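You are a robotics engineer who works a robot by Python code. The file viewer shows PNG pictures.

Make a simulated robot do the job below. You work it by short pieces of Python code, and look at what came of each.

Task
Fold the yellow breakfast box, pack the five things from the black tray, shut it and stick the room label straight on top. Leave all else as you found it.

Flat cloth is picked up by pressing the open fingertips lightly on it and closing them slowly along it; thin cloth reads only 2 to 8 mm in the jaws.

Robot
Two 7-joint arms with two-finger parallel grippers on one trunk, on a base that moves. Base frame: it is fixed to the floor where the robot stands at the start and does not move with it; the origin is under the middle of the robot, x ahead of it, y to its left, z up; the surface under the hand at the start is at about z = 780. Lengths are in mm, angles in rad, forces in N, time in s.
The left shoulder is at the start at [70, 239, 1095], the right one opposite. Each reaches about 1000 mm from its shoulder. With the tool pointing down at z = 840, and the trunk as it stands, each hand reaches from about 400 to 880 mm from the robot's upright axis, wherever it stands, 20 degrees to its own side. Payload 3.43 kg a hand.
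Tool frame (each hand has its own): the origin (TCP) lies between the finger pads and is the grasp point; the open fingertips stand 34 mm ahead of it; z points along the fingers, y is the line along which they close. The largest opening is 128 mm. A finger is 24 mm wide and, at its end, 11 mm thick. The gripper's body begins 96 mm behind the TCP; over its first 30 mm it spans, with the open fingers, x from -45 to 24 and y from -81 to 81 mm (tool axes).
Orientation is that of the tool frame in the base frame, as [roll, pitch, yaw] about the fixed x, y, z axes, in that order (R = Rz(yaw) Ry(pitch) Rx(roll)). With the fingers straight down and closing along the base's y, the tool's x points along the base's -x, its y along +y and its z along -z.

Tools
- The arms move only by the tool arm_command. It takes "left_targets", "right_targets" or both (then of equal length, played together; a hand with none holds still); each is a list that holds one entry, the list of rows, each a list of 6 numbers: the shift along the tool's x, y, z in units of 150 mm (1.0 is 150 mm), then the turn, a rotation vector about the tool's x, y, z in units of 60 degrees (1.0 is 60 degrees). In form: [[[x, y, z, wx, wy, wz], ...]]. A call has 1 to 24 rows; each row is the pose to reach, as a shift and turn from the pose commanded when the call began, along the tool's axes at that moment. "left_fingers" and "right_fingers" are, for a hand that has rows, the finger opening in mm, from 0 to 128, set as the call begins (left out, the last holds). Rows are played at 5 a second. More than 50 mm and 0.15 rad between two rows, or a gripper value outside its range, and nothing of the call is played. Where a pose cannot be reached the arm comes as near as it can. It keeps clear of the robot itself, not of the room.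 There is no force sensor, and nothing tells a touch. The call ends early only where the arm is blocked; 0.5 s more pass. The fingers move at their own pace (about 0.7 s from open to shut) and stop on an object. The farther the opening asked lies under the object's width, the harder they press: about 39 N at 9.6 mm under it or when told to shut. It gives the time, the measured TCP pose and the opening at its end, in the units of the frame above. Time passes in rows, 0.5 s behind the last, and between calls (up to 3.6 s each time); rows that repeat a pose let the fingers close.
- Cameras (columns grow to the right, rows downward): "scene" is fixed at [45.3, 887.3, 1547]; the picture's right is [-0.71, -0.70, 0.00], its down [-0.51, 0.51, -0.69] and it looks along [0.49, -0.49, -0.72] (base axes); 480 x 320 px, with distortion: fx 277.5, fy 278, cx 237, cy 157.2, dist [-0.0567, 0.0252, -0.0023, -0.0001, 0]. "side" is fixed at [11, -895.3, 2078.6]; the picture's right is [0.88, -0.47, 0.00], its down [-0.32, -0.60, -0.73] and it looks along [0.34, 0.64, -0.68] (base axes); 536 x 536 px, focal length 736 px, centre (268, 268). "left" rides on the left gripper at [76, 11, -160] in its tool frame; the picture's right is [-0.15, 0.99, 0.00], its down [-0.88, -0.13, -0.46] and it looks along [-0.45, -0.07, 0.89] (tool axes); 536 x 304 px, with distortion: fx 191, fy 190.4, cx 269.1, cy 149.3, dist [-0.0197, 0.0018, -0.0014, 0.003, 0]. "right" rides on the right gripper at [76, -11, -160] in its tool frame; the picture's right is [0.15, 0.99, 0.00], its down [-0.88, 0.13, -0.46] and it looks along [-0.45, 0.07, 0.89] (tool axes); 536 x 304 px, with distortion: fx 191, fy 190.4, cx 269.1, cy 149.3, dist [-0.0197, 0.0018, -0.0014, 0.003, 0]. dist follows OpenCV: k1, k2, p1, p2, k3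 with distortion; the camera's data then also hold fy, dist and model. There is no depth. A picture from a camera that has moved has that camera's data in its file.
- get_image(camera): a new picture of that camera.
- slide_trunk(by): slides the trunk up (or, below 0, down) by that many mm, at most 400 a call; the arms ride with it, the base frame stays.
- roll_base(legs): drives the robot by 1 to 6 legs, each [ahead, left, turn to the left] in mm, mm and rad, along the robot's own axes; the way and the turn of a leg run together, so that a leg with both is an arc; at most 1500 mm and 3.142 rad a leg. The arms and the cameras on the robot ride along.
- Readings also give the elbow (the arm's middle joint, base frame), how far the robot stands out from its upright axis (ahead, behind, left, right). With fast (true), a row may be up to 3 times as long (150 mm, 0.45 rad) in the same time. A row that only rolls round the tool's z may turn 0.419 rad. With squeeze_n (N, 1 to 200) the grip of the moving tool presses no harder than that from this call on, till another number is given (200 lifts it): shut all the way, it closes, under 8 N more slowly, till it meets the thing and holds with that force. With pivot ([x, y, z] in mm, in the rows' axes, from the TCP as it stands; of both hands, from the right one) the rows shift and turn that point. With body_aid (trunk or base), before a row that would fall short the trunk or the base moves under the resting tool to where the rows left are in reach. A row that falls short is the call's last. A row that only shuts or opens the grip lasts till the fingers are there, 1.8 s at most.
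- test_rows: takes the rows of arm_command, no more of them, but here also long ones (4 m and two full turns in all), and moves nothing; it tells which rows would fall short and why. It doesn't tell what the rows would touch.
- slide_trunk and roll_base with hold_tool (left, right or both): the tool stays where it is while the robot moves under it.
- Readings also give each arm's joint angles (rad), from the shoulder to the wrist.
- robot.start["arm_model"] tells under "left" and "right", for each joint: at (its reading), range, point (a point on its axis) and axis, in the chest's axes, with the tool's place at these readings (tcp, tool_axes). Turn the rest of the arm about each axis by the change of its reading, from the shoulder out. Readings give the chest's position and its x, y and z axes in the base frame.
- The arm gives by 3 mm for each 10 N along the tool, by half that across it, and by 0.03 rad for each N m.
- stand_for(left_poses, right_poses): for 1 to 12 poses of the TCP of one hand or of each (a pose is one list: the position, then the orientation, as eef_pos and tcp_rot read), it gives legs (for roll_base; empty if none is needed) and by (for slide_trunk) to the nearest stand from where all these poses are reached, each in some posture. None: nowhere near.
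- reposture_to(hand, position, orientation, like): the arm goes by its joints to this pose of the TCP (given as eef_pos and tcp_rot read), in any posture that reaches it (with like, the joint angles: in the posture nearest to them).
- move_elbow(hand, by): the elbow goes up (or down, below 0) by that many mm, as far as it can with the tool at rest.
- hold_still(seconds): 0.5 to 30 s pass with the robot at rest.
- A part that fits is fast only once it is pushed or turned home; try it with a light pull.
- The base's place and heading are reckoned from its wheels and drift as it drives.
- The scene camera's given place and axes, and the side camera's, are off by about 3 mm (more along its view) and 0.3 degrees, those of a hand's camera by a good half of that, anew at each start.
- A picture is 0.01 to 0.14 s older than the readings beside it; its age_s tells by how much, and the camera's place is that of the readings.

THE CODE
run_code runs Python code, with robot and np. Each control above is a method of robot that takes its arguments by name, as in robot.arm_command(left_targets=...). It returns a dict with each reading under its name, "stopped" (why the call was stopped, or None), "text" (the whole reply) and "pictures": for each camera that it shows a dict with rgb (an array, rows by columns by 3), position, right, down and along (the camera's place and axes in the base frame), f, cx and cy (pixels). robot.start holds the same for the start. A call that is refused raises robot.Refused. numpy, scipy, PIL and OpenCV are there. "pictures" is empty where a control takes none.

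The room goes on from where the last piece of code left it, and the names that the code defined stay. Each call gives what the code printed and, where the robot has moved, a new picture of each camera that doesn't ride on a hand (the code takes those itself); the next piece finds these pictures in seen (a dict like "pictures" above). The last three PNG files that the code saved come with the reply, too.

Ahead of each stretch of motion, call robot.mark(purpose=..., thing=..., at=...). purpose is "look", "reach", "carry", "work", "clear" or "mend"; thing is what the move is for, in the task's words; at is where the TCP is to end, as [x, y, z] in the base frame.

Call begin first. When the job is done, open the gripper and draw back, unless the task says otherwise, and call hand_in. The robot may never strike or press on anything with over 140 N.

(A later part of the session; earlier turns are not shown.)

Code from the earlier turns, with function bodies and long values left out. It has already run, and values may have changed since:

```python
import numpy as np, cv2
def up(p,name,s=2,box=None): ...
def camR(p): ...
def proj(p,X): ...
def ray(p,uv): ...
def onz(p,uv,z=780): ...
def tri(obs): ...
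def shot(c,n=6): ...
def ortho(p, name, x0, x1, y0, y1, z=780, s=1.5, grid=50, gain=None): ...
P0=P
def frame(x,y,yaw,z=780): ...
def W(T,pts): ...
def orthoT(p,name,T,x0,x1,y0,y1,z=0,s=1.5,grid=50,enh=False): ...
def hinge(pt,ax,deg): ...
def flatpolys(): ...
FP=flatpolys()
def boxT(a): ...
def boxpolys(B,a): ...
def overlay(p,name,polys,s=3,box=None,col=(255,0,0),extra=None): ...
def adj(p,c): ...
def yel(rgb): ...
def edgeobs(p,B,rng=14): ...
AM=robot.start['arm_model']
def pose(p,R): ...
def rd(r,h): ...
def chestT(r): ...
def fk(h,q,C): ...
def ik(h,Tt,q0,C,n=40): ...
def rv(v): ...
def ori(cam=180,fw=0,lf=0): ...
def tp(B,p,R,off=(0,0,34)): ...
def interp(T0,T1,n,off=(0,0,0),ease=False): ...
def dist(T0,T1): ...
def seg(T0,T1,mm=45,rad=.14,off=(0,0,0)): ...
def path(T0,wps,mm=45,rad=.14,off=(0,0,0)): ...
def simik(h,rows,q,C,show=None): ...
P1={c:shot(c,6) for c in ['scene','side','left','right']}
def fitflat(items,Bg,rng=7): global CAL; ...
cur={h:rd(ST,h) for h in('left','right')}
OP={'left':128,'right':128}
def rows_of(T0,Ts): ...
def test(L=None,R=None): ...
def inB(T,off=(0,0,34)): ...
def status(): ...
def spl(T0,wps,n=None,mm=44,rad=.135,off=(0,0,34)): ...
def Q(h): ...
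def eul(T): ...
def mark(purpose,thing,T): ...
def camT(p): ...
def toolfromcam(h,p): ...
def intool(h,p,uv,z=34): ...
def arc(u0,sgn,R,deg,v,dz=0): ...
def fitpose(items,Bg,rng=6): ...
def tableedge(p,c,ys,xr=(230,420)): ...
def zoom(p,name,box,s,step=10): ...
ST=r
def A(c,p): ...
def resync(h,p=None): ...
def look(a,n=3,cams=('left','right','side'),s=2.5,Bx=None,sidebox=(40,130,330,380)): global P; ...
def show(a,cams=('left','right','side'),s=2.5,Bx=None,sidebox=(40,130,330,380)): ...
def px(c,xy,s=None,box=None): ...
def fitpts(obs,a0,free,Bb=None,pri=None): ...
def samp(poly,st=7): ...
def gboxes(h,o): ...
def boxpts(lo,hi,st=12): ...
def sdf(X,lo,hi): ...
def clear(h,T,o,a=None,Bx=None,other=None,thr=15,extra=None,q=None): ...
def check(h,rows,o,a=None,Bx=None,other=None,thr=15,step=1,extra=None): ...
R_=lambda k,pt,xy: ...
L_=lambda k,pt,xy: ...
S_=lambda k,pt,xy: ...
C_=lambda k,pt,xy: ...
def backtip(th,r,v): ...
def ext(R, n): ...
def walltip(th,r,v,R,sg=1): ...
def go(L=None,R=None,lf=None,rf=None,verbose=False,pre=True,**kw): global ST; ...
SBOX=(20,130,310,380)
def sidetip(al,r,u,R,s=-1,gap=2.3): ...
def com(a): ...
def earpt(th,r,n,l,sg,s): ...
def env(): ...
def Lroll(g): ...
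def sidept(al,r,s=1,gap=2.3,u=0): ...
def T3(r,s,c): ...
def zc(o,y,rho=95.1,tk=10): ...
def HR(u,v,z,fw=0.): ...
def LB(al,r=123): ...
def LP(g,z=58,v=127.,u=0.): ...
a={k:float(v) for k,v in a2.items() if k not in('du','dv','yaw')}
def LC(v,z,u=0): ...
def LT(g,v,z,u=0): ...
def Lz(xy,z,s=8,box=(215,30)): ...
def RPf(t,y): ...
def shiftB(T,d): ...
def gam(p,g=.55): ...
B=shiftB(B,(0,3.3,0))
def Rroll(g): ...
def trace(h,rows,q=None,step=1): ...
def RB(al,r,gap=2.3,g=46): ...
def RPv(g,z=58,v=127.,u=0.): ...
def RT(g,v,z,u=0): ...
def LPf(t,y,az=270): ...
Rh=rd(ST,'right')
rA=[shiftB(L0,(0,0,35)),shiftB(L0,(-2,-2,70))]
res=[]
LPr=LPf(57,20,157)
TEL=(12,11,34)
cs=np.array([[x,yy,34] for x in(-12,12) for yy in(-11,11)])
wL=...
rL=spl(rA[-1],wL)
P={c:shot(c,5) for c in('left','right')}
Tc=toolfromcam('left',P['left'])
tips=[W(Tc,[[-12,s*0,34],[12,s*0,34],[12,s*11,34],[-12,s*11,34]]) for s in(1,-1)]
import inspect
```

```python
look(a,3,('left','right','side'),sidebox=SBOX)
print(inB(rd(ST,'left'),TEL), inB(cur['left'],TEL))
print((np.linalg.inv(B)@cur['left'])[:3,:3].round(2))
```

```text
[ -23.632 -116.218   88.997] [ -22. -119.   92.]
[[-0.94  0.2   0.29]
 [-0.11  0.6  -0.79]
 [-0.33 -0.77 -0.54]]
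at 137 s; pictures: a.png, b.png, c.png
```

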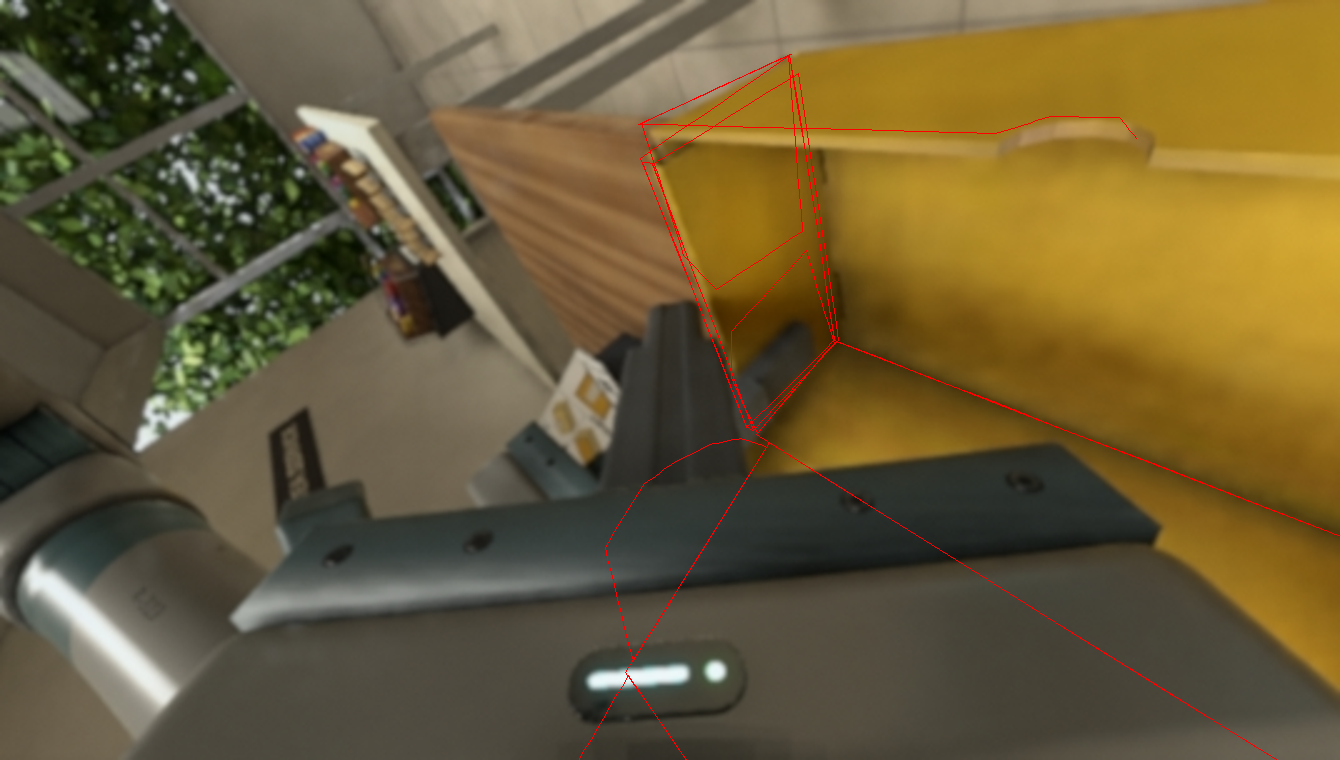

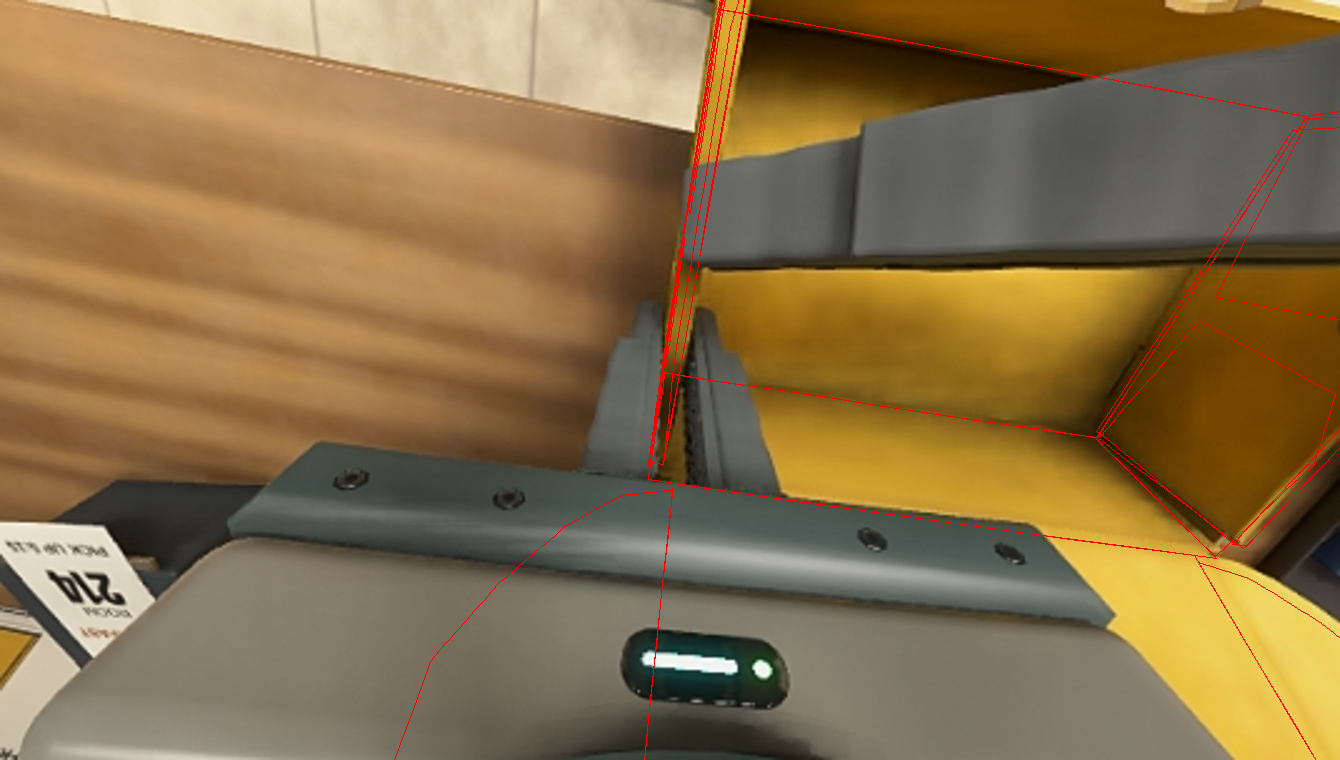

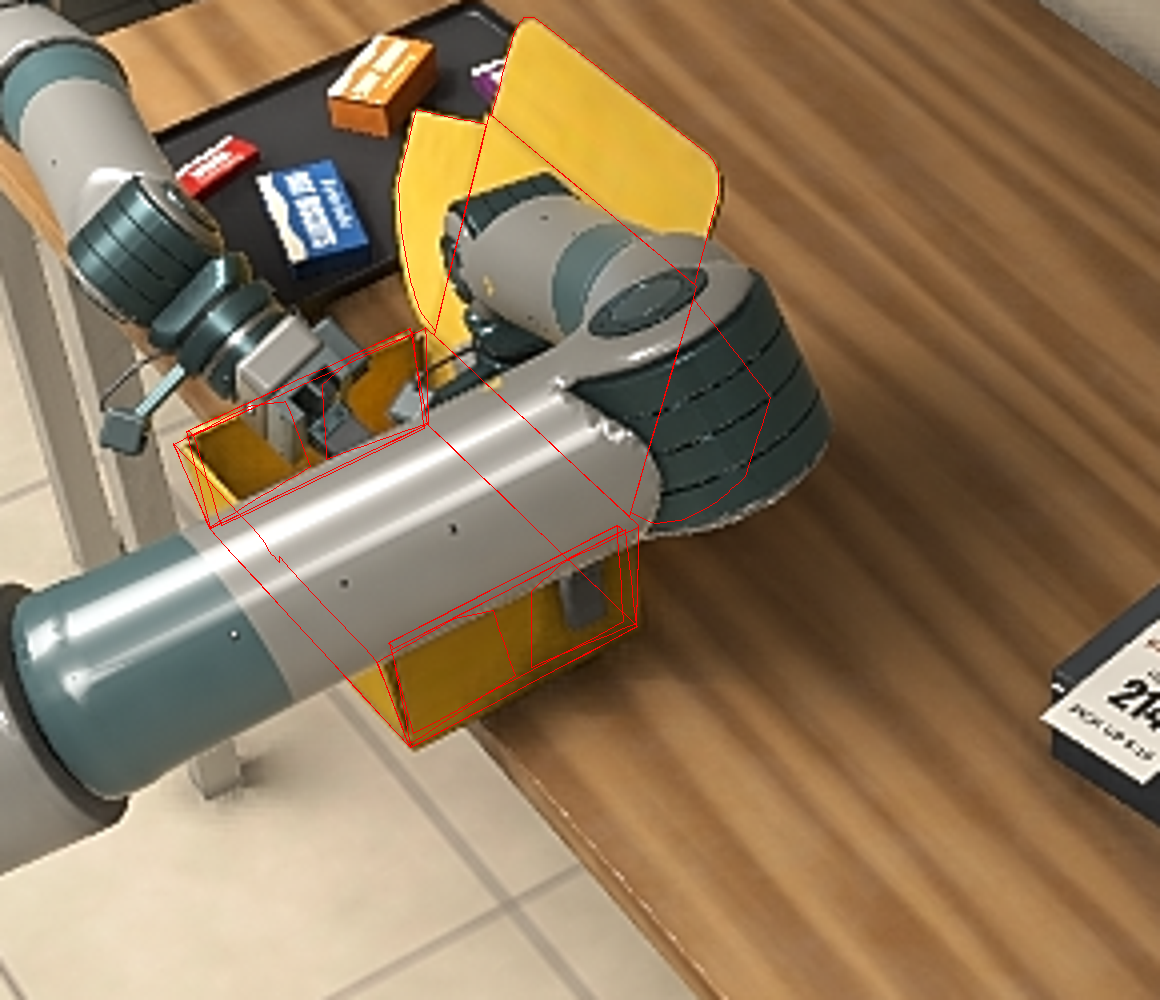

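```python
T0=cur['left']
rows=[shiftB(T0,(4,-6,0)),shiftB(T0,(4,-6.5,-5)),shiftB(T0,(4.5,-8,-11)),shiftB(T0,(4.8,-8.5,-14))]
mark('work','breakfast box right wall',rows[-1])
r=go(L=rows)
print(inB(rd(ST,'left'),TEL), inB(cur['left'],TEL))
look(a,3,('left','right','side'),sidebox=SBOX)
```

```text
t 137.7 left tip [  -9.8 -129.4   92.6] err [-1.7  3.4  2.2] rot [-0.002 -0.006 -0.004] op 0.0 [ 1.26  0.58 -1.46  2.38  0.73 -0.89  1.91]
t 137.7 right tip [  43.1 -124.3   37.5] err [0.1 0.7 2.7] rot [0.011 0.    0.002] op 10.1 [ 1.94  0.4  -2.06  1.96 -1.37  1.18 -1.73]
[ -18.798 -124.117   80.111] [ -17.2 -127.5   78. ]
at 138 s; pictures: scene, side, a.png, b.png, c.png
```

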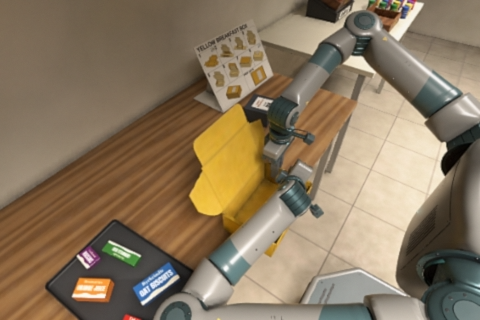

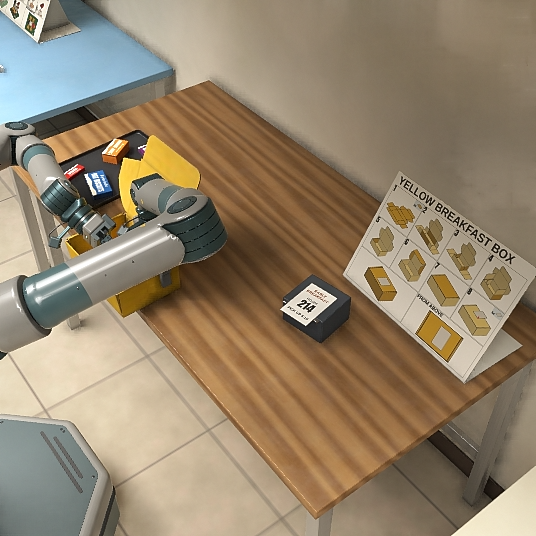

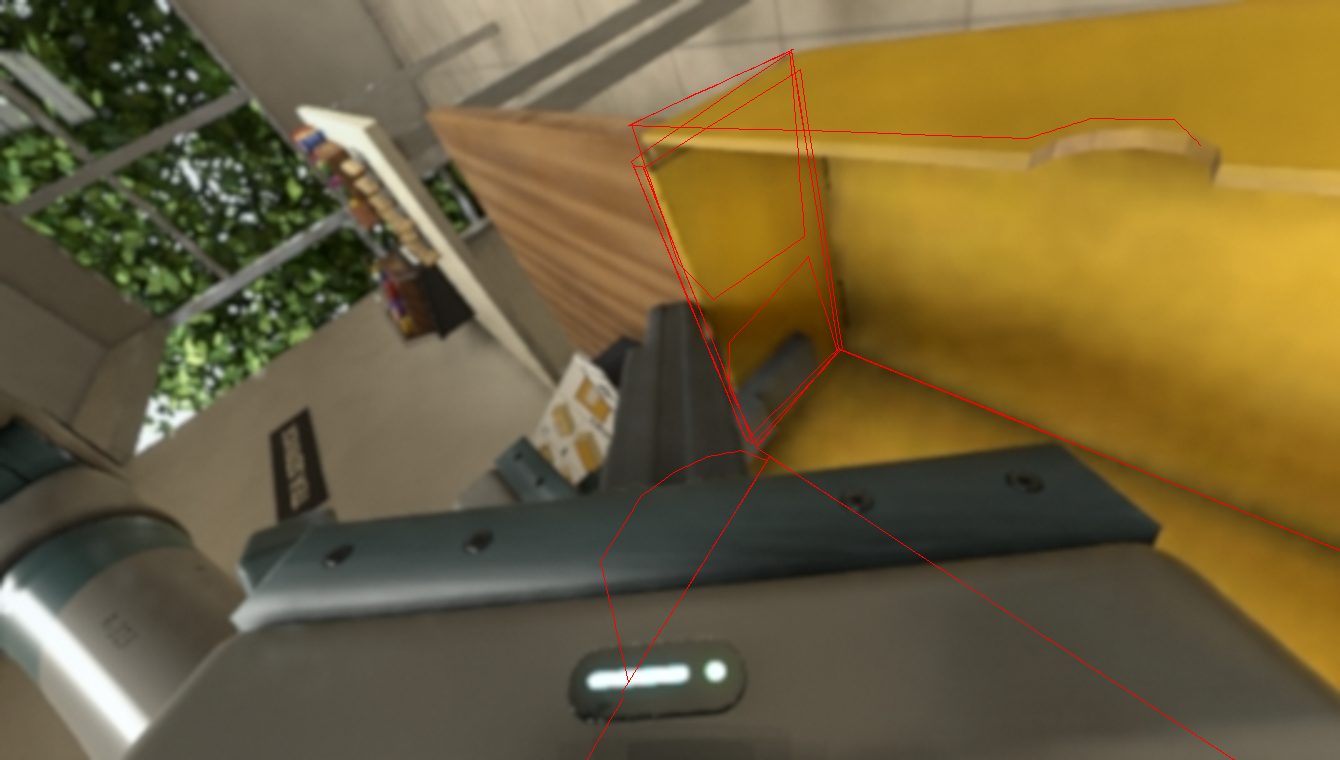

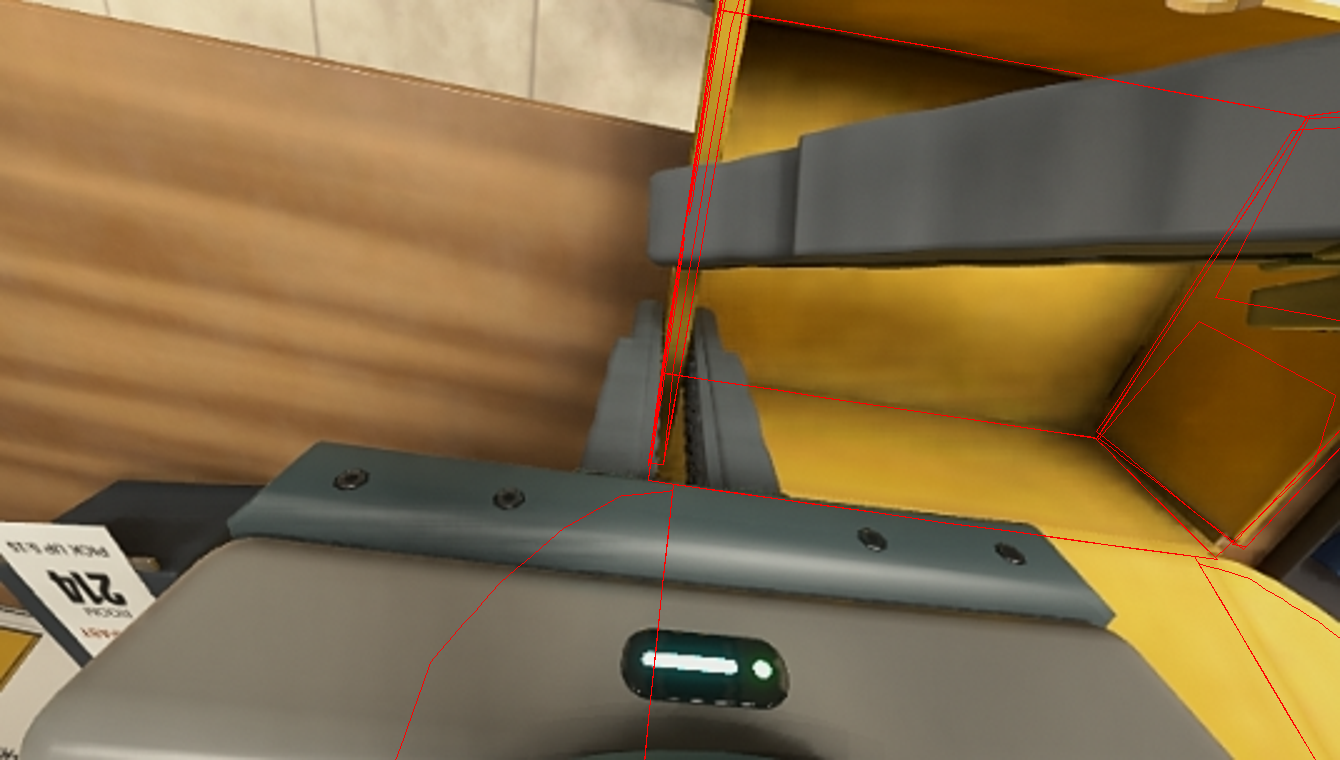

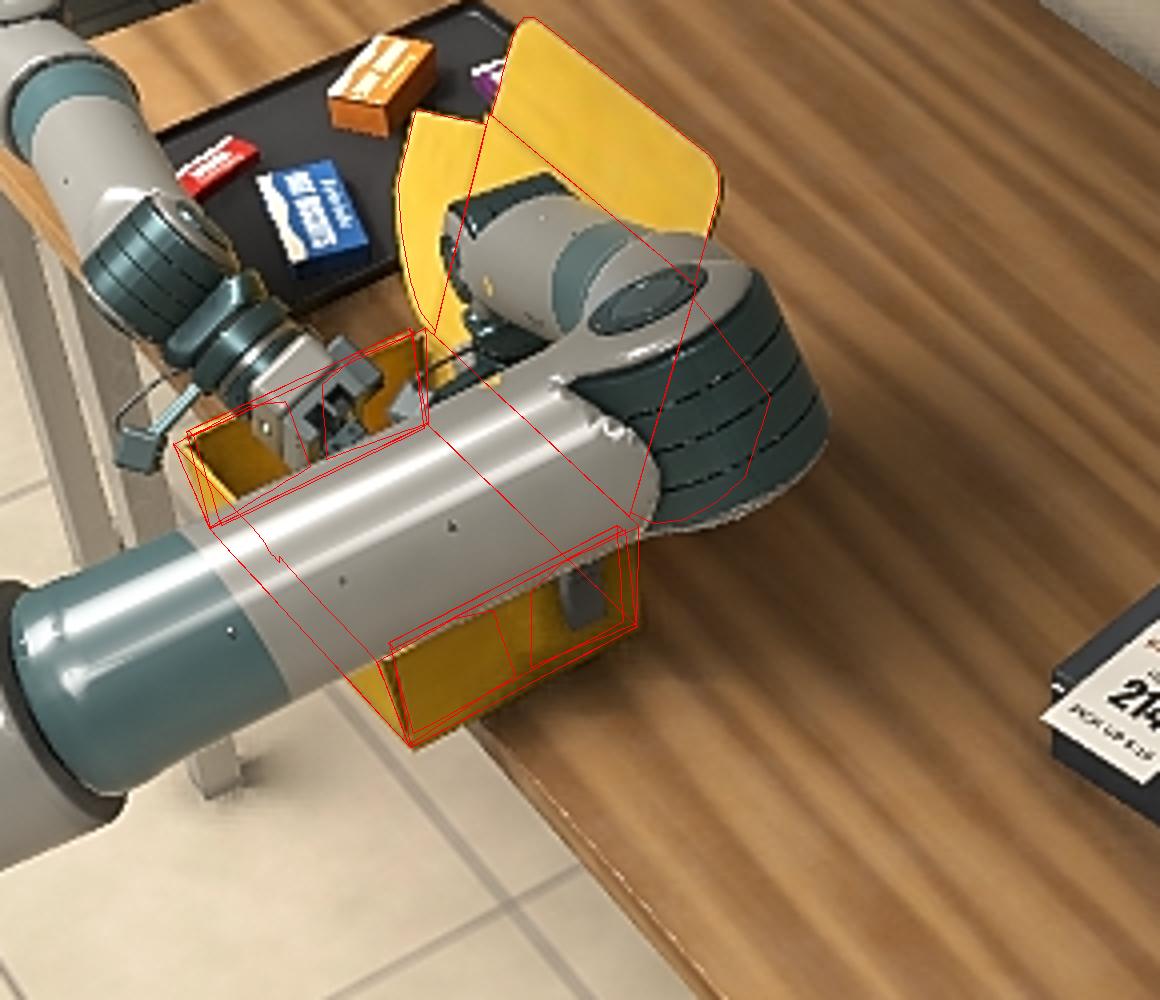

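```python
p=shot('left',5)
up(gam(p,0.7),'a.png',10,(290,40,370,160))
p2=shot('right',3)
up(p2,'b.png',10,(240,50,340,150))
```

```text
at 138 s; pictures: a.png, b.png
```

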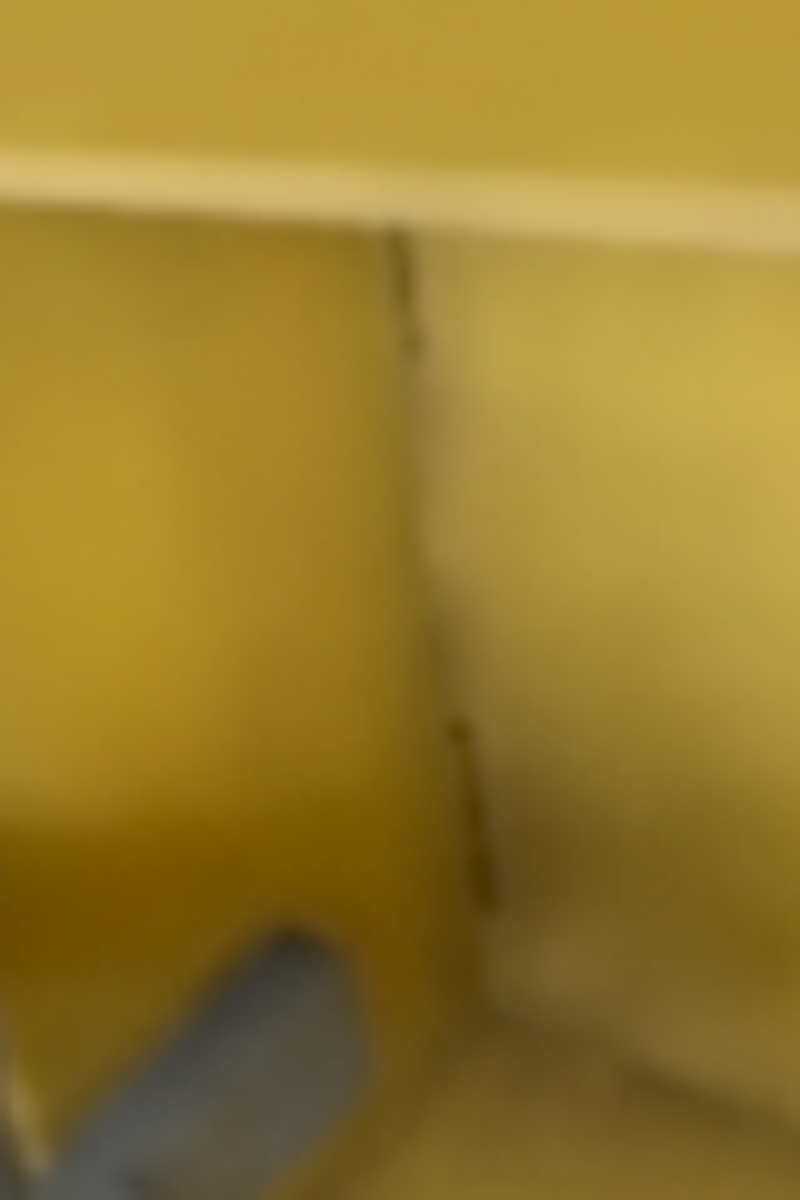

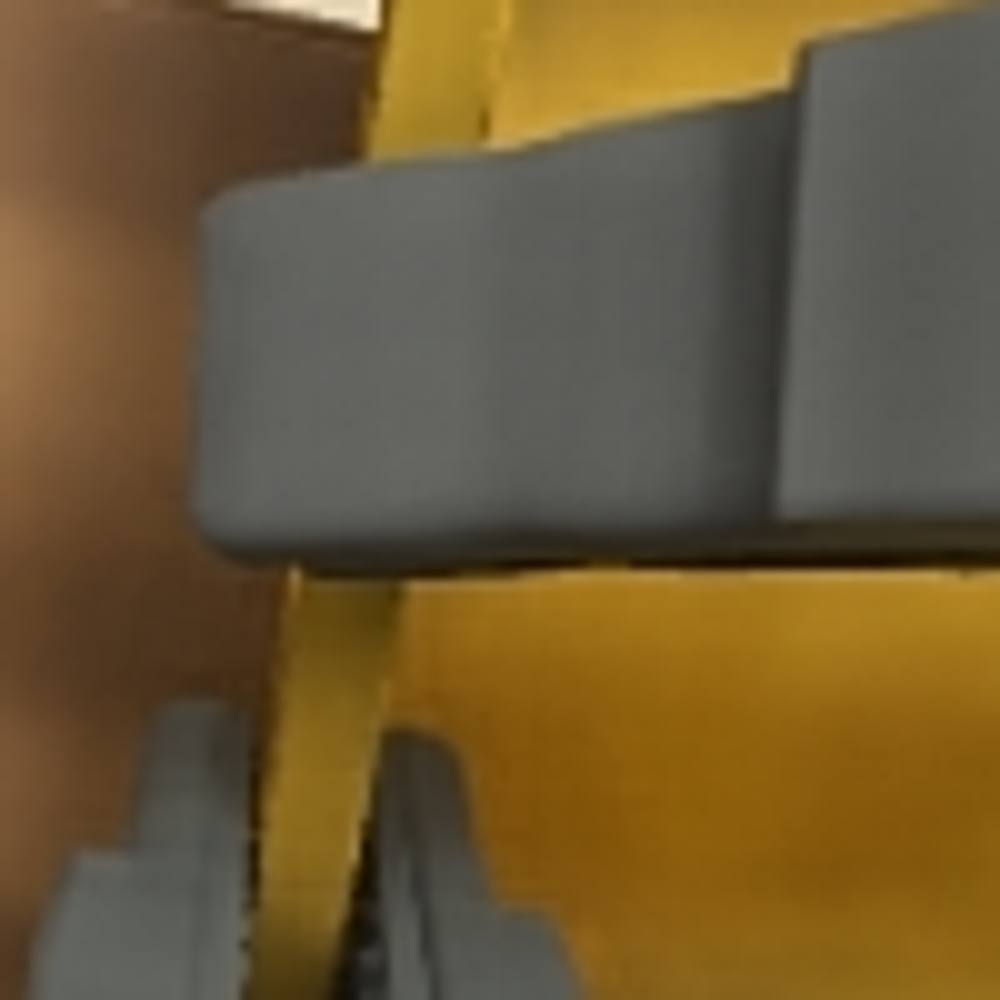

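```python
T1=cur['left']
rows=[shiftB(T1,(0.3,-0.6,-3))]
mark('work','breakfast box right wall',rows[-1])
r=go(L=rows)
print(inB(rd(ST,'left'),TEL))
p=shot('left',5)
up(gam(p,0.7),'a.png',10,(290,40,370,160))
```

```text
t 138.3 left tip [ -10.6 -131.1   91.1] err [-2.8  2.3  3.7] rot [-0.01  -0.008 -0.005] op 0.0 [ 1.26  0.58 -1.46  2.38  0.72 -0.88  1.91]
t 138.3 right tip [  43.1 -124.3   37.5] err [0.1 0.7 2.7] rot [0.011 0.    0.002] op 10.1 [ 1.94  0.4  -2.06  1.96 -1.37  1.18 -1.73]
[ -19.569 -125.918   78.573]
at 138 s; pictures: scene, side, a.png
```

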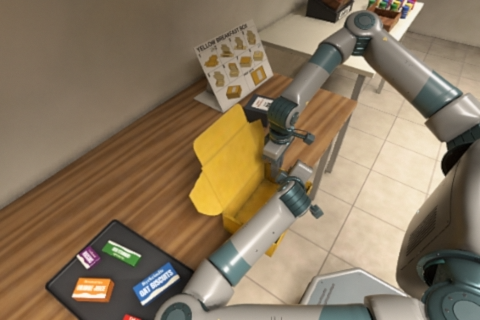

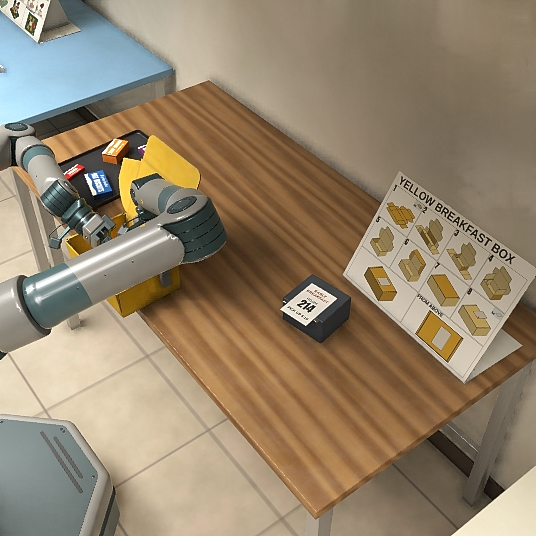

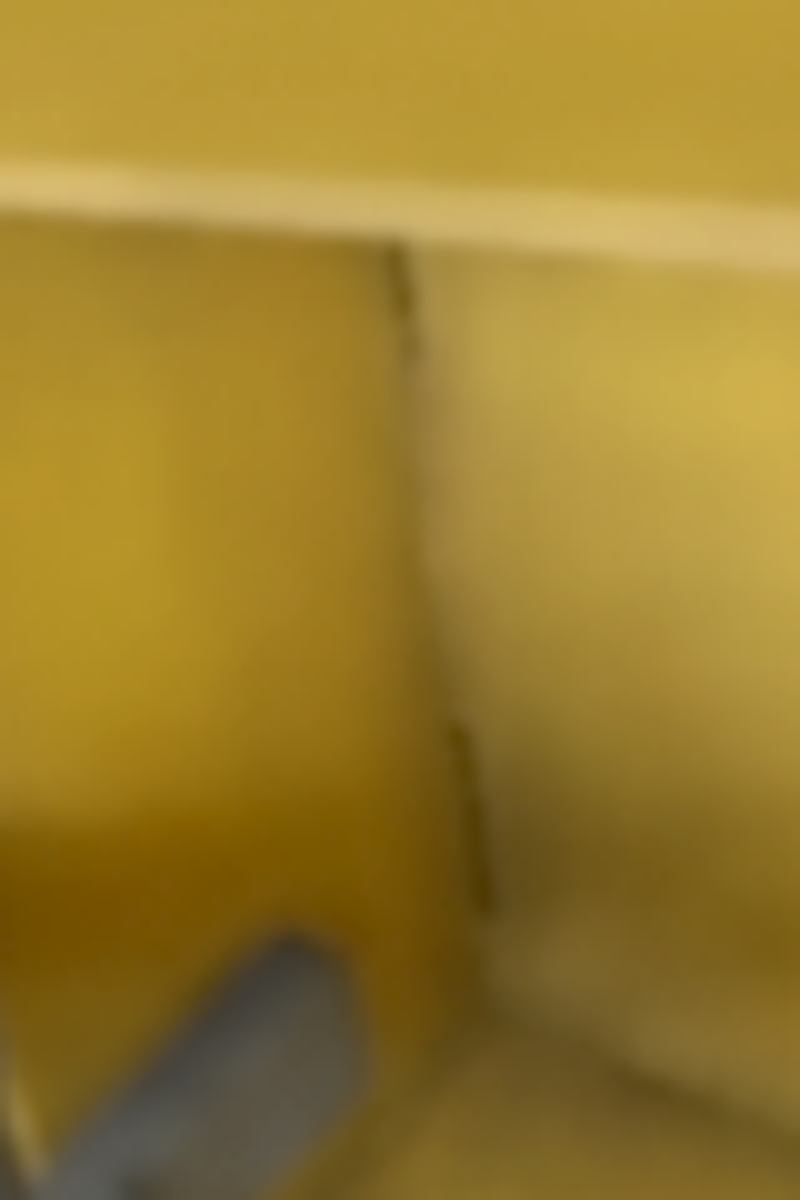

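```python
for k in ('lid','tuck','dL','dR','front','back'): print(k,np.array(FP[k]).round(1).tolist())
pt=fk('left',Q('left'),chestT(ST))[2]
print([round(np.linalg.norm(pt[i]-pt[j])) for i,j in((1,3),(3,5),(5,6))],np.linalg.norm(pt[5]-rd(ST,'left')[:3,3]))
print({k:v for k,v in ST.items() if k not in('text','pictures')})
print(robot.start['arm_model']['left'])
```

```text
lid [[162.0, -113.5, 0.0], [162.0, 113.5, 0.0], [322.0, 113.5, 0.0], [322.0, -113.5, 0.0]]
tuck [[322.0, -111.0, 0.0], [322.0, 111.0, 0.0], [380.0, 109.0, 0.0], [392.0, 104.0, 0.0], [397.0, 93.0, 0.0], [397.0, -93.0, 0.0], [392.0, -104.0, 0.0], [380.0, -109.0, 0.0]]
dL [[165.0, 113.5, 0.0], [169.0, 134.0, 0.0], [184.0, 154.0, 0.0], [207.0, 173.0, 0.0], [234.0, 188.0, 0.0], [288.0, 188.0, 0.0], [314.0, 113.5, 0.0]]
dR [[165.0, -113.5, 0.0], [169.0, -134.0, 0.0], [184.0, -154.0, 0.0], [207.0, -173.0, 0.0], [234.0, -188.0, 0.0], [288.0, -188.0, 0.0], [314.0, -113.5, 0.0]]
front [[-82.0, -124.0, 0.0], [-82.0, 124.0, 0.0], [-162.0, 124.0, 0.0], [-162.0, 10.0, 0.0], [-153.0, 5.0, 0.0], [-153.0, -5.0, 0.0], [-162.0, -10.0, 0.0], [-162.0, -124.0, 0.0]]
back [[82.0, -124.0, 0.0], [82.0, 124.0, 0.0], [162.0, 124.0, 0.0], [162.0, -124.0, 0.0]]
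[430, 338, 55] 236.57527643549565
{'stopped': None, 'time_s': 138.3, 'left_eef_pos': [322.3, 364.9, 891.6], 'left_tcp_rot': [-2.174, 0.341, -2.829], 'left_opening': 0.0, 'left_joint angles': [1.257, 0.585, -1.464, 2.375, 0.721, -0.883, 1.908], 'left_elbow': [189.0, 871.7, 979.8], 'right_eef_pos': [388.2, 358.5, 853.8], 'right_tcp_rot': [-3.1, 0.0, -2.948], 'right_opening': 10.1, 'right_joint angles': [1.941, 0.4, -2.061, 1.957, -1.37, 1.182, -1.731], 'right_elbow': [359.9, 57.0, 1224.4], "left joints allow a turn about the tool's z of": [6.283, -2.094], 'trunk travel left (down, up)': [-572.0, 368.0], 'robot x, y, heading': [-157.5, 357.5, 0.172], 'stands out': [579.0, 299.0, 519.0, 457.0], 'chest position': [-150.5, 354.7, 1092.9], 'chest axes': [[0.9849, 0.1729, -0.0031], [-0.1729, 0.9849, -0.0004], [0.003, 0.0009, 1.0]]}
{'at': [0.11432, 1.71514, 0.34575, 2.30488, 1.99282, -1.8038, 0.80198], 'range': [[-1.15192, 2.96706], [-0.40143, 2.56563], [-2.56563, 2.56563], [0.03491, 2.51327], [-2.86234, 2.86234], [-2.00713, 2.00713], [-3.00197, 3.00197]], 'point': [[66.2, 160.8, 1.0], [66.2, 237.0, 1.1], [64.0, 364.1, 19.8], [88.2, 659.2, 77.8], [180.1, 606.7, 116.0], [334.8, 446.5, 169.1], [335.1, 446.8, 114.1]], 'axis': [[0.0, -1.0, -0.0022], [0.9931, -0.0003, 0.1175], [0.0169, -0.9893, -0.1451], [0.4459, 0.1374, -0.8845], [-0.6758, 0.6996, -0.2321], [-0.7181, -0.6959, -0.007], [-0.0059, -0.004, 1.0]], 'slides': [False, False, False, False, False, False, False], 'tcp': [336.2, 447.5, -66.9], 'tool_axes': [[-1.0, -0.0008, -0.0059], [-0.0008, 1.0, 0.004], [0.0059, 0.004, -1.0]]}
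at 138 s; pictures: none, as the robot has not moved
```

```python
def FLp(h,phi,th,al,r0=118,d0=50,back=86,Bx=None):
    s=1 if h=='left' else -1;k='dL' if s>0 else 'dR'
    T=boxT({'back':back,'lid':180-phi-back,k:th})[k];al=np.radians(al)
    z=-np.array([np.cos(al),s*np.sin(al),0]);x=np.array([np.sin(al),-s*np.cos(al),0]);R=np.c_[x,np.cross(z,x),z]
    return (B if Bx is None else Bx)@T@pose(np.array([162+r0,s*(113.5+d0),-1.25])-17*z,R)
C0=chestT(ST);rgs={h:np.array(AM[h]['range']) for h in AM}
def run_ik(h,rows,q,C):
    worst=0;mm=9;out=[]
    for T in rows:
        q,e,er,pt=ik(h,T,q,C);worst=max(worst,e+100*er);m=np.minimum(q-rgs[h][:,0],rgs[h][:,1]-q);mm=min(mm,m.min());out.append(q)
    return np.array(out),worst,mm,pt
for D in (620,660,700):
  for dz in (0,80):
    Bx=B@frame(D-487,-25,0,0);C=C0.copy();C[2,3]+=dz
    for h in ('left','right'):
        wp=[FLp(h,p,t,25,Bx=Bx) for p,t in((100,5),(95,30),(90,60),(82,90),(70,93),(55,93),(37,92))]
        rows=spl(cur[h],[tp(B,(80,150 if h=='left' else -150,200),ori(225 if h=='left' else 135))]+wp[:1])
        q0=run_ik(h,rows,Q(h),C)[0][-1]
        qs,w,mm,pt=run_ik(h,spl(wp[0],wp[1:]),q0,C)
        print(D,dz,h,'err %.0f m %.2f'%(w,mm),q0.round(2),qs[len(qs)//2].round(2),qs[-1].round(2),W(np.linalg.inv(Bx),pt[3]).round())
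```

```text
620 0 left err 367 m 0.00 [ 1.72  0.53 -1.54  1.06  2.07 -1.59  2.29] [ 2.73 -0.03 -2.57  2.16  2.86  0.    3.  ] [ 0.37  0.3  -0.77  2.46  2.64  1.55  0.74] [-374.  340.  -67.]
620 0 right err 7 m 0.00 [ 1.93  0.42 -2.04  1.01 -0.68  1.42 -1.02] [ 2.33  0.42 -2.34  1.95 -1.56  0.77  1.21] [ 1.92  0.07 -2.56  2.43 -2.86  1.91  2.72] [-146. -261.  433.]
620 80 left err 372 m 0.00 [ 1.59  0.55 -1.51  1.11  1.99 -1.51  2.28] [ 2.59 -0.05 -2.57  2.22  2.86  0.21  3.  ] [ 0.21  0.35 -0.78  2.33  2.52  1.31  0.88] [-437.  360.   -5.]
620 80 right err 21 m 0.00 [ 1.81  0.45 -2.01  1.06 -0.76  1.31 -1.03] [ 2.15  0.44 -2.3   1.99 -1.83  0.8   1.39] [ 1.74  0.02 -2.57  2.31 -2.86  1.95  2.77] [-130. -240.  436.]
660 0 left err 378 m 0.00 [ 1.71  0.4  -1.53  0.77  2.05 -1.66  2.15] [ 2.67 -0.02 -2.57  2.03  2.86 -0.07  3.  ] [ 0.47  0.35 -0.79  2.36  2.71  1.52  0.83] [-380.  358.  -44.]
660 0 right err 21 m 0.00 [ 1.85  0.29 -2.02  0.69 -0.67  1.54 -1.14] [ 2.29  0.39 -2.33  1.82 -1.49  0.76  1.09] [ 1.93  0.13 -2.54  2.33 -2.86  1.78  2.64] [-189. -287.  435.]
660 80 left err 388 m 0.00 [ 1.59  0.43 -1.5   0.84  1.98 -1.57  2.14] [ 2.54 -0.04 -2.57  2.09  2.86  0.13  3.  ] [ 0.5   0.5  -1.04  2.24  2.6   1.44  1.17] [-384.  415.   59.]
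660 80 right err 27 m 0.00 [ 1.75  0.33 -1.99  0.77 -0.73  1.43 -1.14] [ 2.13  0.41 -2.32  1.85 -1.74  0.75  1.27] [ 1.77  0.06 -2.57  2.22 -2.86  1.83  2.72] [-172. -257.  447.]
700 0 left err 396 m 0.00 [ 1.72  0.19 -1.6   0.3   2.07 -1.76  1.9 ] [ 2.61 -0.01 -2.57  1.89  2.86 -0.14  3.  ] [ 0.64  0.45 -0.93  2.25  2.79  1.52  1.03] [-372.  395.    6.]
700 0 right err 1913 m 0.00 [ 1.73  0.04 -2.01  0.07 -0.67  1.81 -1.36] [ 1.06 -0.4   0.27  1.68  2.64  2.01 -0.5 ] [ 0.27 -0.12 -0.35  2.23  2.75  1.19  0.24] [-495. -182.  -90.]
700 80 left err 403 m 0.00 [ 1.6   0.2  -1.51  0.31  1.97 -1.68  1.87] [ 2.49 -0.03 -2.57  1.96  2.86  0.04  3.  ] [ 0.54  0.48 -1.    2.14  2.65  1.37  1.17] [-409.  408.   65.]
700 80 right err 30 m 0.00 [ 1.66  0.13 -1.97  0.28 -0.72  1.63 -1.33] [ 2.1   0.37 -2.33  1.71 -1.63  0.72  1.13] [ 1.77  0.1  -2.57  2.12 -2.86  1.71  2.66] [-213. -275.  449.]
at 138 s; pictures: none, as the robot has not moved
```

```python
rng=np.random.default_rng(0)
def sols(h,T,C,n=40):
    out=[]
    for i in range(n):
        q0=rgs[h][:,0]+(rgs[h][:,1]-rgs[h][:,0])*rng.uniform(.1,.9,7)
        q,e,er,pt=ik(h,T,q0,C,80)
        if e<.5 and er<.005: out.append((q,pt))
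    return out
import time;t0=time.time()
for D,dz,al in((660,0,25),(660,0,5)):
    Bx=B@frame(D-487,-25,0,0);C=C0.copy();C[2,3]+=dz
    for h in ('left','right'):
        wp=[FLp(h,p,t,al,Bx=Bx) for p,t in((95,15),(92,35),(88,60),(82,90),(70,93),(55,93),(38,92))]
        rows=spl(wp[0],wp[1:]);res=[]
        for q0,pt0 in sols(h,wp[0],C,30):
            qs,w,mm,pt=run_ik(h,rows,q0,C)
            res.append((w<1,mm,q0,qs[-1],W(np.linalg.inv(Bx),pt0[3]),W(np.linalg.inv(Bx),pt[3]),np.abs(qs[:,5]).min(),np.abs(np.diff(qs,axis=0)).max()))
        res.sort(key=lambda x:(-x[0],-x[1]))
        print('---',D,dz,al,h,len(rows))
        for x in res[:7]: print(x[0],'%.2f'%x[1],x[2].round(2),x[3].round(2),x[4].round(),x[5].round(),'%.2f %.2f'%x[6:])
print(time.time()-t0)
```

```text
Traceback (most recent call last):
  File "code124", line 18, in <module>
    res.sort(key=lambda x:(-x[0],-x[1]))
    ~~~~~~~~^^^^^^^^^^^^^^^^^^^^^^^^^^^^
  File "code124", line 18, in <lambda>
    res.sort(key=lambda x:(-x[0],-x[1]))
                           ^^^^^
TypeError: The numpy boolean negative, the `-` operator, is not supported, use the `~` operator or the logical_not function instead.
at 138 s; pictures: none, as the robot has not moved
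```

```python
t0=time.time()
for D,dz,al in((660,0,25),(660,0,5)):
    Bx=B@frame(D-487,-25,0,0);C=C0.copy();C[2,3]+=dz
    for h in ('left','right'):
        wp=[FLp(h,p,t,al,Bx=Bx) for p,t in((95,15),(92,35),(88,60),(82,90),(70,93),(55,93),(38,92))]
        rows=spl(wp[0],wp[1:]);res=[]
        for q0,pt0 in sols(h,wp[0],C,24):
            qs,w,mm,pt=run_ik(h,rows,q0,C)
            res.append((int(w<1),mm,q0,qs[-1],W(np.linalg.inv(Bx),pt0[3]),W(np.linalg.inv(Bx),pt[3]),np.abs(qs[:,5]).min(),np.abs(np.diff(qs,axis=0)).max()))
        res.sort(key=lambda x:(-x[0],-x[1]))
        print('---',D,dz,al,h,len(rows))
        for x in res[:7]: print(x[0],'%.2f'%x[1],x[2].round(2),x[3].round(2),x[4].round(),x[5].round(),'%.2f %.2f'%x[6:])
print(time.time()-t0)
```

```text
--- 660 0 25 left 16
0 0.00 [ 1.47  0.49 -0.98  1.16 -1.56  1.75 -0.6 ] [ 1.93  0.2  -2.53  2.37 -2.86  1.79  2.61] [-195.  408.  291.] [-181.  295.  434.] 1.63 0.63
0 0.00 [ 1.4   0.44 -0.79  1.15  1.44 -1.85  2.53] [ 0.12 -0.4  -0.13  2.36 -0.33 -1.13  2.97] [-190.  390.  266.] [-513.   65.  -75.] 1.13 0.66
0 0.00 [ 1.4   0.44 -0.79  1.15  1.44 -1.85  2.53] [ 0.12 -0.4  -0.13  2.36 -0.33 -1.13  2.97] [-190.  390.  266.] [-513.   65.  -75.] 1.13 0.66
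0 0.00 [ 1.42  0.46 -0.85  1.15  1.49 -1.82  2.53] [ 0.12 -0.4  -0.13  2.36 -0.33 -1.13  2.97] [-192.  396.  274.] [-513.   65.  -75.] 1.13 0.66
0 0.00 [ 1.95 -0.4   2.01  1.16 -1.65 -1.69  1.22] [ 2.05 -0.4   2.57  2.51  0.52 -1.56  0.75] [-210.   90.  450.] [-223.   79.  472.] 0.57 0.50
0 0.00 [ 1.9   0.54 -1.89  1.15  2.23 -1.3   2.38] [ 0.59  0.43 -0.92  2.36  2.76  1.61  0.97] [-220.  425.  425.] [-347.  389.  -10.] 0.05 1.71
0 0.00 [ 1.96 -0.4   2.02  1.16  1.48  1.69 -1.92] [ 2.06 -0.4   2.57  2.51  2.86  1.49 -2.29] [-210.   90.  451.] [-224.   79.  474.] 0.57 0.48
--- 660 0 25 right 16
0 0.00 [ 1.78  0.5  -1.65  1.11  2.06 -1.41  2.43] [ 0.68  0.44 -1.03  2.34  2.78  1.63  1.05] [-217. -425.  390.] [-335. -403.   11.] 0.02 1.71
0 0.00 [ 1.44  0.39 -0.86  1.11 -1.67  1.82 -0.63] [ 1.93  0.16 -2.51  2.34 -2.86  1.77  2.6 ] [-196. -391.  277.] [-190. -299.  434.] 1.69 0.57
0 0.00 [ 2.09 -0.32  2.4   1.11 -1.94 -1.49  1.3 ] [ 2.06 -0.4   2.57  2.51  0.54 -1.57  0.74] [-226. -133.  496.] [-228.  -98.  476.] 0.58 0.51
0 0.00 [ 2.   -0.4   2.15  1.11 -1.74 -1.63  1.26] [ 2.06 -0.4   2.57  2.51  0.54 -1.57  0.74] [-219. -108.  463.] [-228.  -98.  476.] 0.58 0.51
0 0.00 [ 1.56  0.47 -1.18  1.11 -1.43  1.64 -0.63] [ 1.93  0.16 -2.51  2.34 -2.86  1.77  2.6 ] [-204. -415.  321.] [-190. -299.  434.] 1.47 0.54
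0 0.00 [ 1.42  0.38 -0.82  1.11 -1.71  1.84 -0.63] [ 1.93  0.16 -2.51  2.34 -2.86  1.77  2.6 ] [-195. -387.  272.] [-190. -299.  434.] 1.69 0.57
0 0.00 [ 2.   -0.4   2.14  1.11 -1.74 -1.63  1.26] [ 2.06 -0.4   2.57  2.51  0.54 -1.57  0.74] [-219. -108.  463.] [-228.  -98.  476.] 0.58 0.51
--- 660 0 5 left 16
1 0.17 [ 2.06  0.26 -2.34  0.98 -0.71  1.41 -0.85] [ 2.03  0.38 -2.34  2.34 -2.61  1.39  2.33] [-206.  316.  490.] [-212.  367.  471.] 0.88 0.31
1 0.17 [ 1.76  0.37 -1.54  0.98 -1.37  1.75 -0.65] [ 1.7   0.57 -1.93  2.34 -2.65  1.6   1.96] [-183.  354.  389.] [-209.  434.  349.] 1.42 0.23
1 0.17 [ 1.7   0.37 -1.4   0.98 -1.48  1.82 -0.64] [ 1.59  0.59 -1.8   2.34 -2.68  1.65  1.86] [-179.  352.  369.] [-212.  443.  313.] 1.52 0.23
1 0.17 [ 1.72  0.37 -1.45  0.98 -1.44  1.79 -0.64] [ 1.63  0.58 -1.84  2.34 -2.67  1.63  1.89] [-181.  353.  376.] [-211.  440.  324.] 1.49 0.23
1 0.17 [ 1.64  0.35 -1.26  0.98 -1.59  1.88 -0.64] [ 1.54  0.6  -1.74  2.34 -2.69  1.68  1.81] [-176.  348.  350.] [-214.  446.  294.] 1.57 0.23
1 0.16 [ 1.63  0.35 -1.25  0.98 -1.6   1.89 -0.64] [ 1.53  0.6  -1.73  2.34 -2.69  1.68  1.81] [-175.  348.  349.] [-214.  446.  293.] 1.58 0.23
0 0.00 [ 2.04 -0.4   2.27  0.98  0.99  1.53 -1.68] [ 2.22 -0.4   2.57  2.51  2.86  1.09 -2.06] [-221.   87.  475.] [-255.   79.  532.] 0.59 0.50
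--- 660 0 5 right 16
1 0.20 [ 1.71  0.3  -1.43  0.92 -1.47  1.8  -0.67] [ 1.62  0.54 -1.83  2.31 -2.67  1.62  1.87] [-185. -344.  374.] [-217. -442.  320.] 1.49 0.23
1 0.16 [ 1.64  0.28 -1.23  0.92 -1.63  1.89 -0.67] [ 1.53  0.55 -1.73  2.31 -2.69  1.67  1.79] [-181. -338.  349.] [-220. -447.  291.] 1.57 0.23
0 0.00 [ 1.86  0.29 -1.81  0.92  1.99 -1.63  2.42] [ 2.29  0.08 -2.57  2.51  2.86  1.32  2.82] [-195. -342.  423.] [-259. -263.  574.] 0.05 0.44
0 0.00 [ 1.63  0.28 -1.22  0.92  1.5  -1.9   2.47] [ 2.29  0.08 -2.57  2.51  2.86  1.32  2.82] [-180. -338.  347.] [-259. -263.  574.] 0.05 0.70
0 0.00 [ 2.04 -0.4   2.33  0.92  0.94  1.53 -1.62] [ 2.23 -0.4   2.57  2.51  2.86  1.09 -2.05] [-225. -103.  474.] [-260.  -97.  534.] 0.59 0.51
0 0.00 [ 1.63  0.28 -1.21  0.92  1.49 -1.9   2.47] [ 2.29  0.08 -2.57  2.51  2.86  1.32  2.82] [-180. -338.  347.] [-259. -263.  574.] 0.05 0.70
0 0.00 [ 1.64  0.28 -1.23  0.92  1.51 -1.89  2.47] [ 2.29  0.08 -2.57  2.51  2.86  1.32  2.82] [-181. -338.  349.] [-259. -263.  574.] 0.05 0.68
22.550090312957764
at 138 s; pictures: none, as the robot has not moved
```

```python
print(type(P0),list(P0.keys()),list(P1.keys()))
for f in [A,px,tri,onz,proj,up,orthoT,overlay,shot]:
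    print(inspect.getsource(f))
Ps={c:shot(c,8) for c in('scene','side')}
up(P0['scene'],'a.png',7,(30,210,220,320))
up(Ps['side'],'b.png',10,(50,120,190,215))
up(P0['side'],'c.png',10,(50,120,190,215))
```

```text
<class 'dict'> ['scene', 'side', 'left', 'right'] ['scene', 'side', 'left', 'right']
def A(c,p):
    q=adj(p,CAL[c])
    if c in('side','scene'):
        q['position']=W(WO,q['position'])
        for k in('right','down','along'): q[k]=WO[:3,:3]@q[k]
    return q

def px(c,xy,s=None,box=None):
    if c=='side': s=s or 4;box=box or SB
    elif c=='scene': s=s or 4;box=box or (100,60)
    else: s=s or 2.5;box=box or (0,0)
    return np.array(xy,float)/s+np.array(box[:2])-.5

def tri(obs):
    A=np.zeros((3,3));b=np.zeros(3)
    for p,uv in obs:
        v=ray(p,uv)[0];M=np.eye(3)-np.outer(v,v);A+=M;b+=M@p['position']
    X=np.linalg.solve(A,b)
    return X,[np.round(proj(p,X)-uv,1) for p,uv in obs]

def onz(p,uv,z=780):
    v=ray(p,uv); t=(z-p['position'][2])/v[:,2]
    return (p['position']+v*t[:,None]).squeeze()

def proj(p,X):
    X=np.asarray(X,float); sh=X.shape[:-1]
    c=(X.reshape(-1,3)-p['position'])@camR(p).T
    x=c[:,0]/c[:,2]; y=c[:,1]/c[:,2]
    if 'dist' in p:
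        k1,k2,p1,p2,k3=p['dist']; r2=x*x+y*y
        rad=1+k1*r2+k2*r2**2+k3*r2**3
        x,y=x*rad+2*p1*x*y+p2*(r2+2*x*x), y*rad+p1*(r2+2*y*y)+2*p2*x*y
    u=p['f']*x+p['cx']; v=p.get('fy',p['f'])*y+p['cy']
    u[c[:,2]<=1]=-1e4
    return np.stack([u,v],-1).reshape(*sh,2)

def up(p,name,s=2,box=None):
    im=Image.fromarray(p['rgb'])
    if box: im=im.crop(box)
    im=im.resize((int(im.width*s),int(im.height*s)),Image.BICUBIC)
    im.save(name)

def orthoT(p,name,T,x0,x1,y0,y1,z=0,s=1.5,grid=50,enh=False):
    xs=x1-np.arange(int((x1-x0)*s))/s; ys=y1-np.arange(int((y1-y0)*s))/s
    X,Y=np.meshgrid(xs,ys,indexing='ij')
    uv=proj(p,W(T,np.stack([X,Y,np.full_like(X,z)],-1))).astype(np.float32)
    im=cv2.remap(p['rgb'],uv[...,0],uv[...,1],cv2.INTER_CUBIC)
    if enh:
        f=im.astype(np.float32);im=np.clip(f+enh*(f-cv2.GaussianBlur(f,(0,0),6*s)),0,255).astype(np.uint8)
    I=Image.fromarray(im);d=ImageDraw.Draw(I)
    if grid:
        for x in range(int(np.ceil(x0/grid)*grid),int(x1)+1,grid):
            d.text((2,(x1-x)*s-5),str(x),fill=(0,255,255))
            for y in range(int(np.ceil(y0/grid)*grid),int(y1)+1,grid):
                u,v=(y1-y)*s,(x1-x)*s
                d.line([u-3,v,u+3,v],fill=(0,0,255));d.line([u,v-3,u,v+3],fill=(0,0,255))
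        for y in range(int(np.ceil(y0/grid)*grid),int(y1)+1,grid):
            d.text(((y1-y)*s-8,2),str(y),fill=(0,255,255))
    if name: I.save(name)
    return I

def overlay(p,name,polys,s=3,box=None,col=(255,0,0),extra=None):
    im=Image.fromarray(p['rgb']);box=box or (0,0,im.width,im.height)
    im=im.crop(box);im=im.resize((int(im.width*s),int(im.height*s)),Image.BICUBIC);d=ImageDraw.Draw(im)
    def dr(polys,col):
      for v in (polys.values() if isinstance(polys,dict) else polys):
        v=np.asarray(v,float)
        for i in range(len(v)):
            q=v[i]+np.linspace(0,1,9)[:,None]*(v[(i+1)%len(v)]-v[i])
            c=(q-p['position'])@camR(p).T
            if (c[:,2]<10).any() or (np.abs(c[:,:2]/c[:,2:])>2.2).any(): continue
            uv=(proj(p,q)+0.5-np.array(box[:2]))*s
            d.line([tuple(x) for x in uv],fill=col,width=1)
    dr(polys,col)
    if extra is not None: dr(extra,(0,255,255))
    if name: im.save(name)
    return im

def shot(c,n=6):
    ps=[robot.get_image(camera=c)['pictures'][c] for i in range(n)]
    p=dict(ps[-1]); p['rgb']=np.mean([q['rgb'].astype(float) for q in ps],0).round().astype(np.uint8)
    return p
at 138 s; pictures: a.png, b.png, c.png
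```

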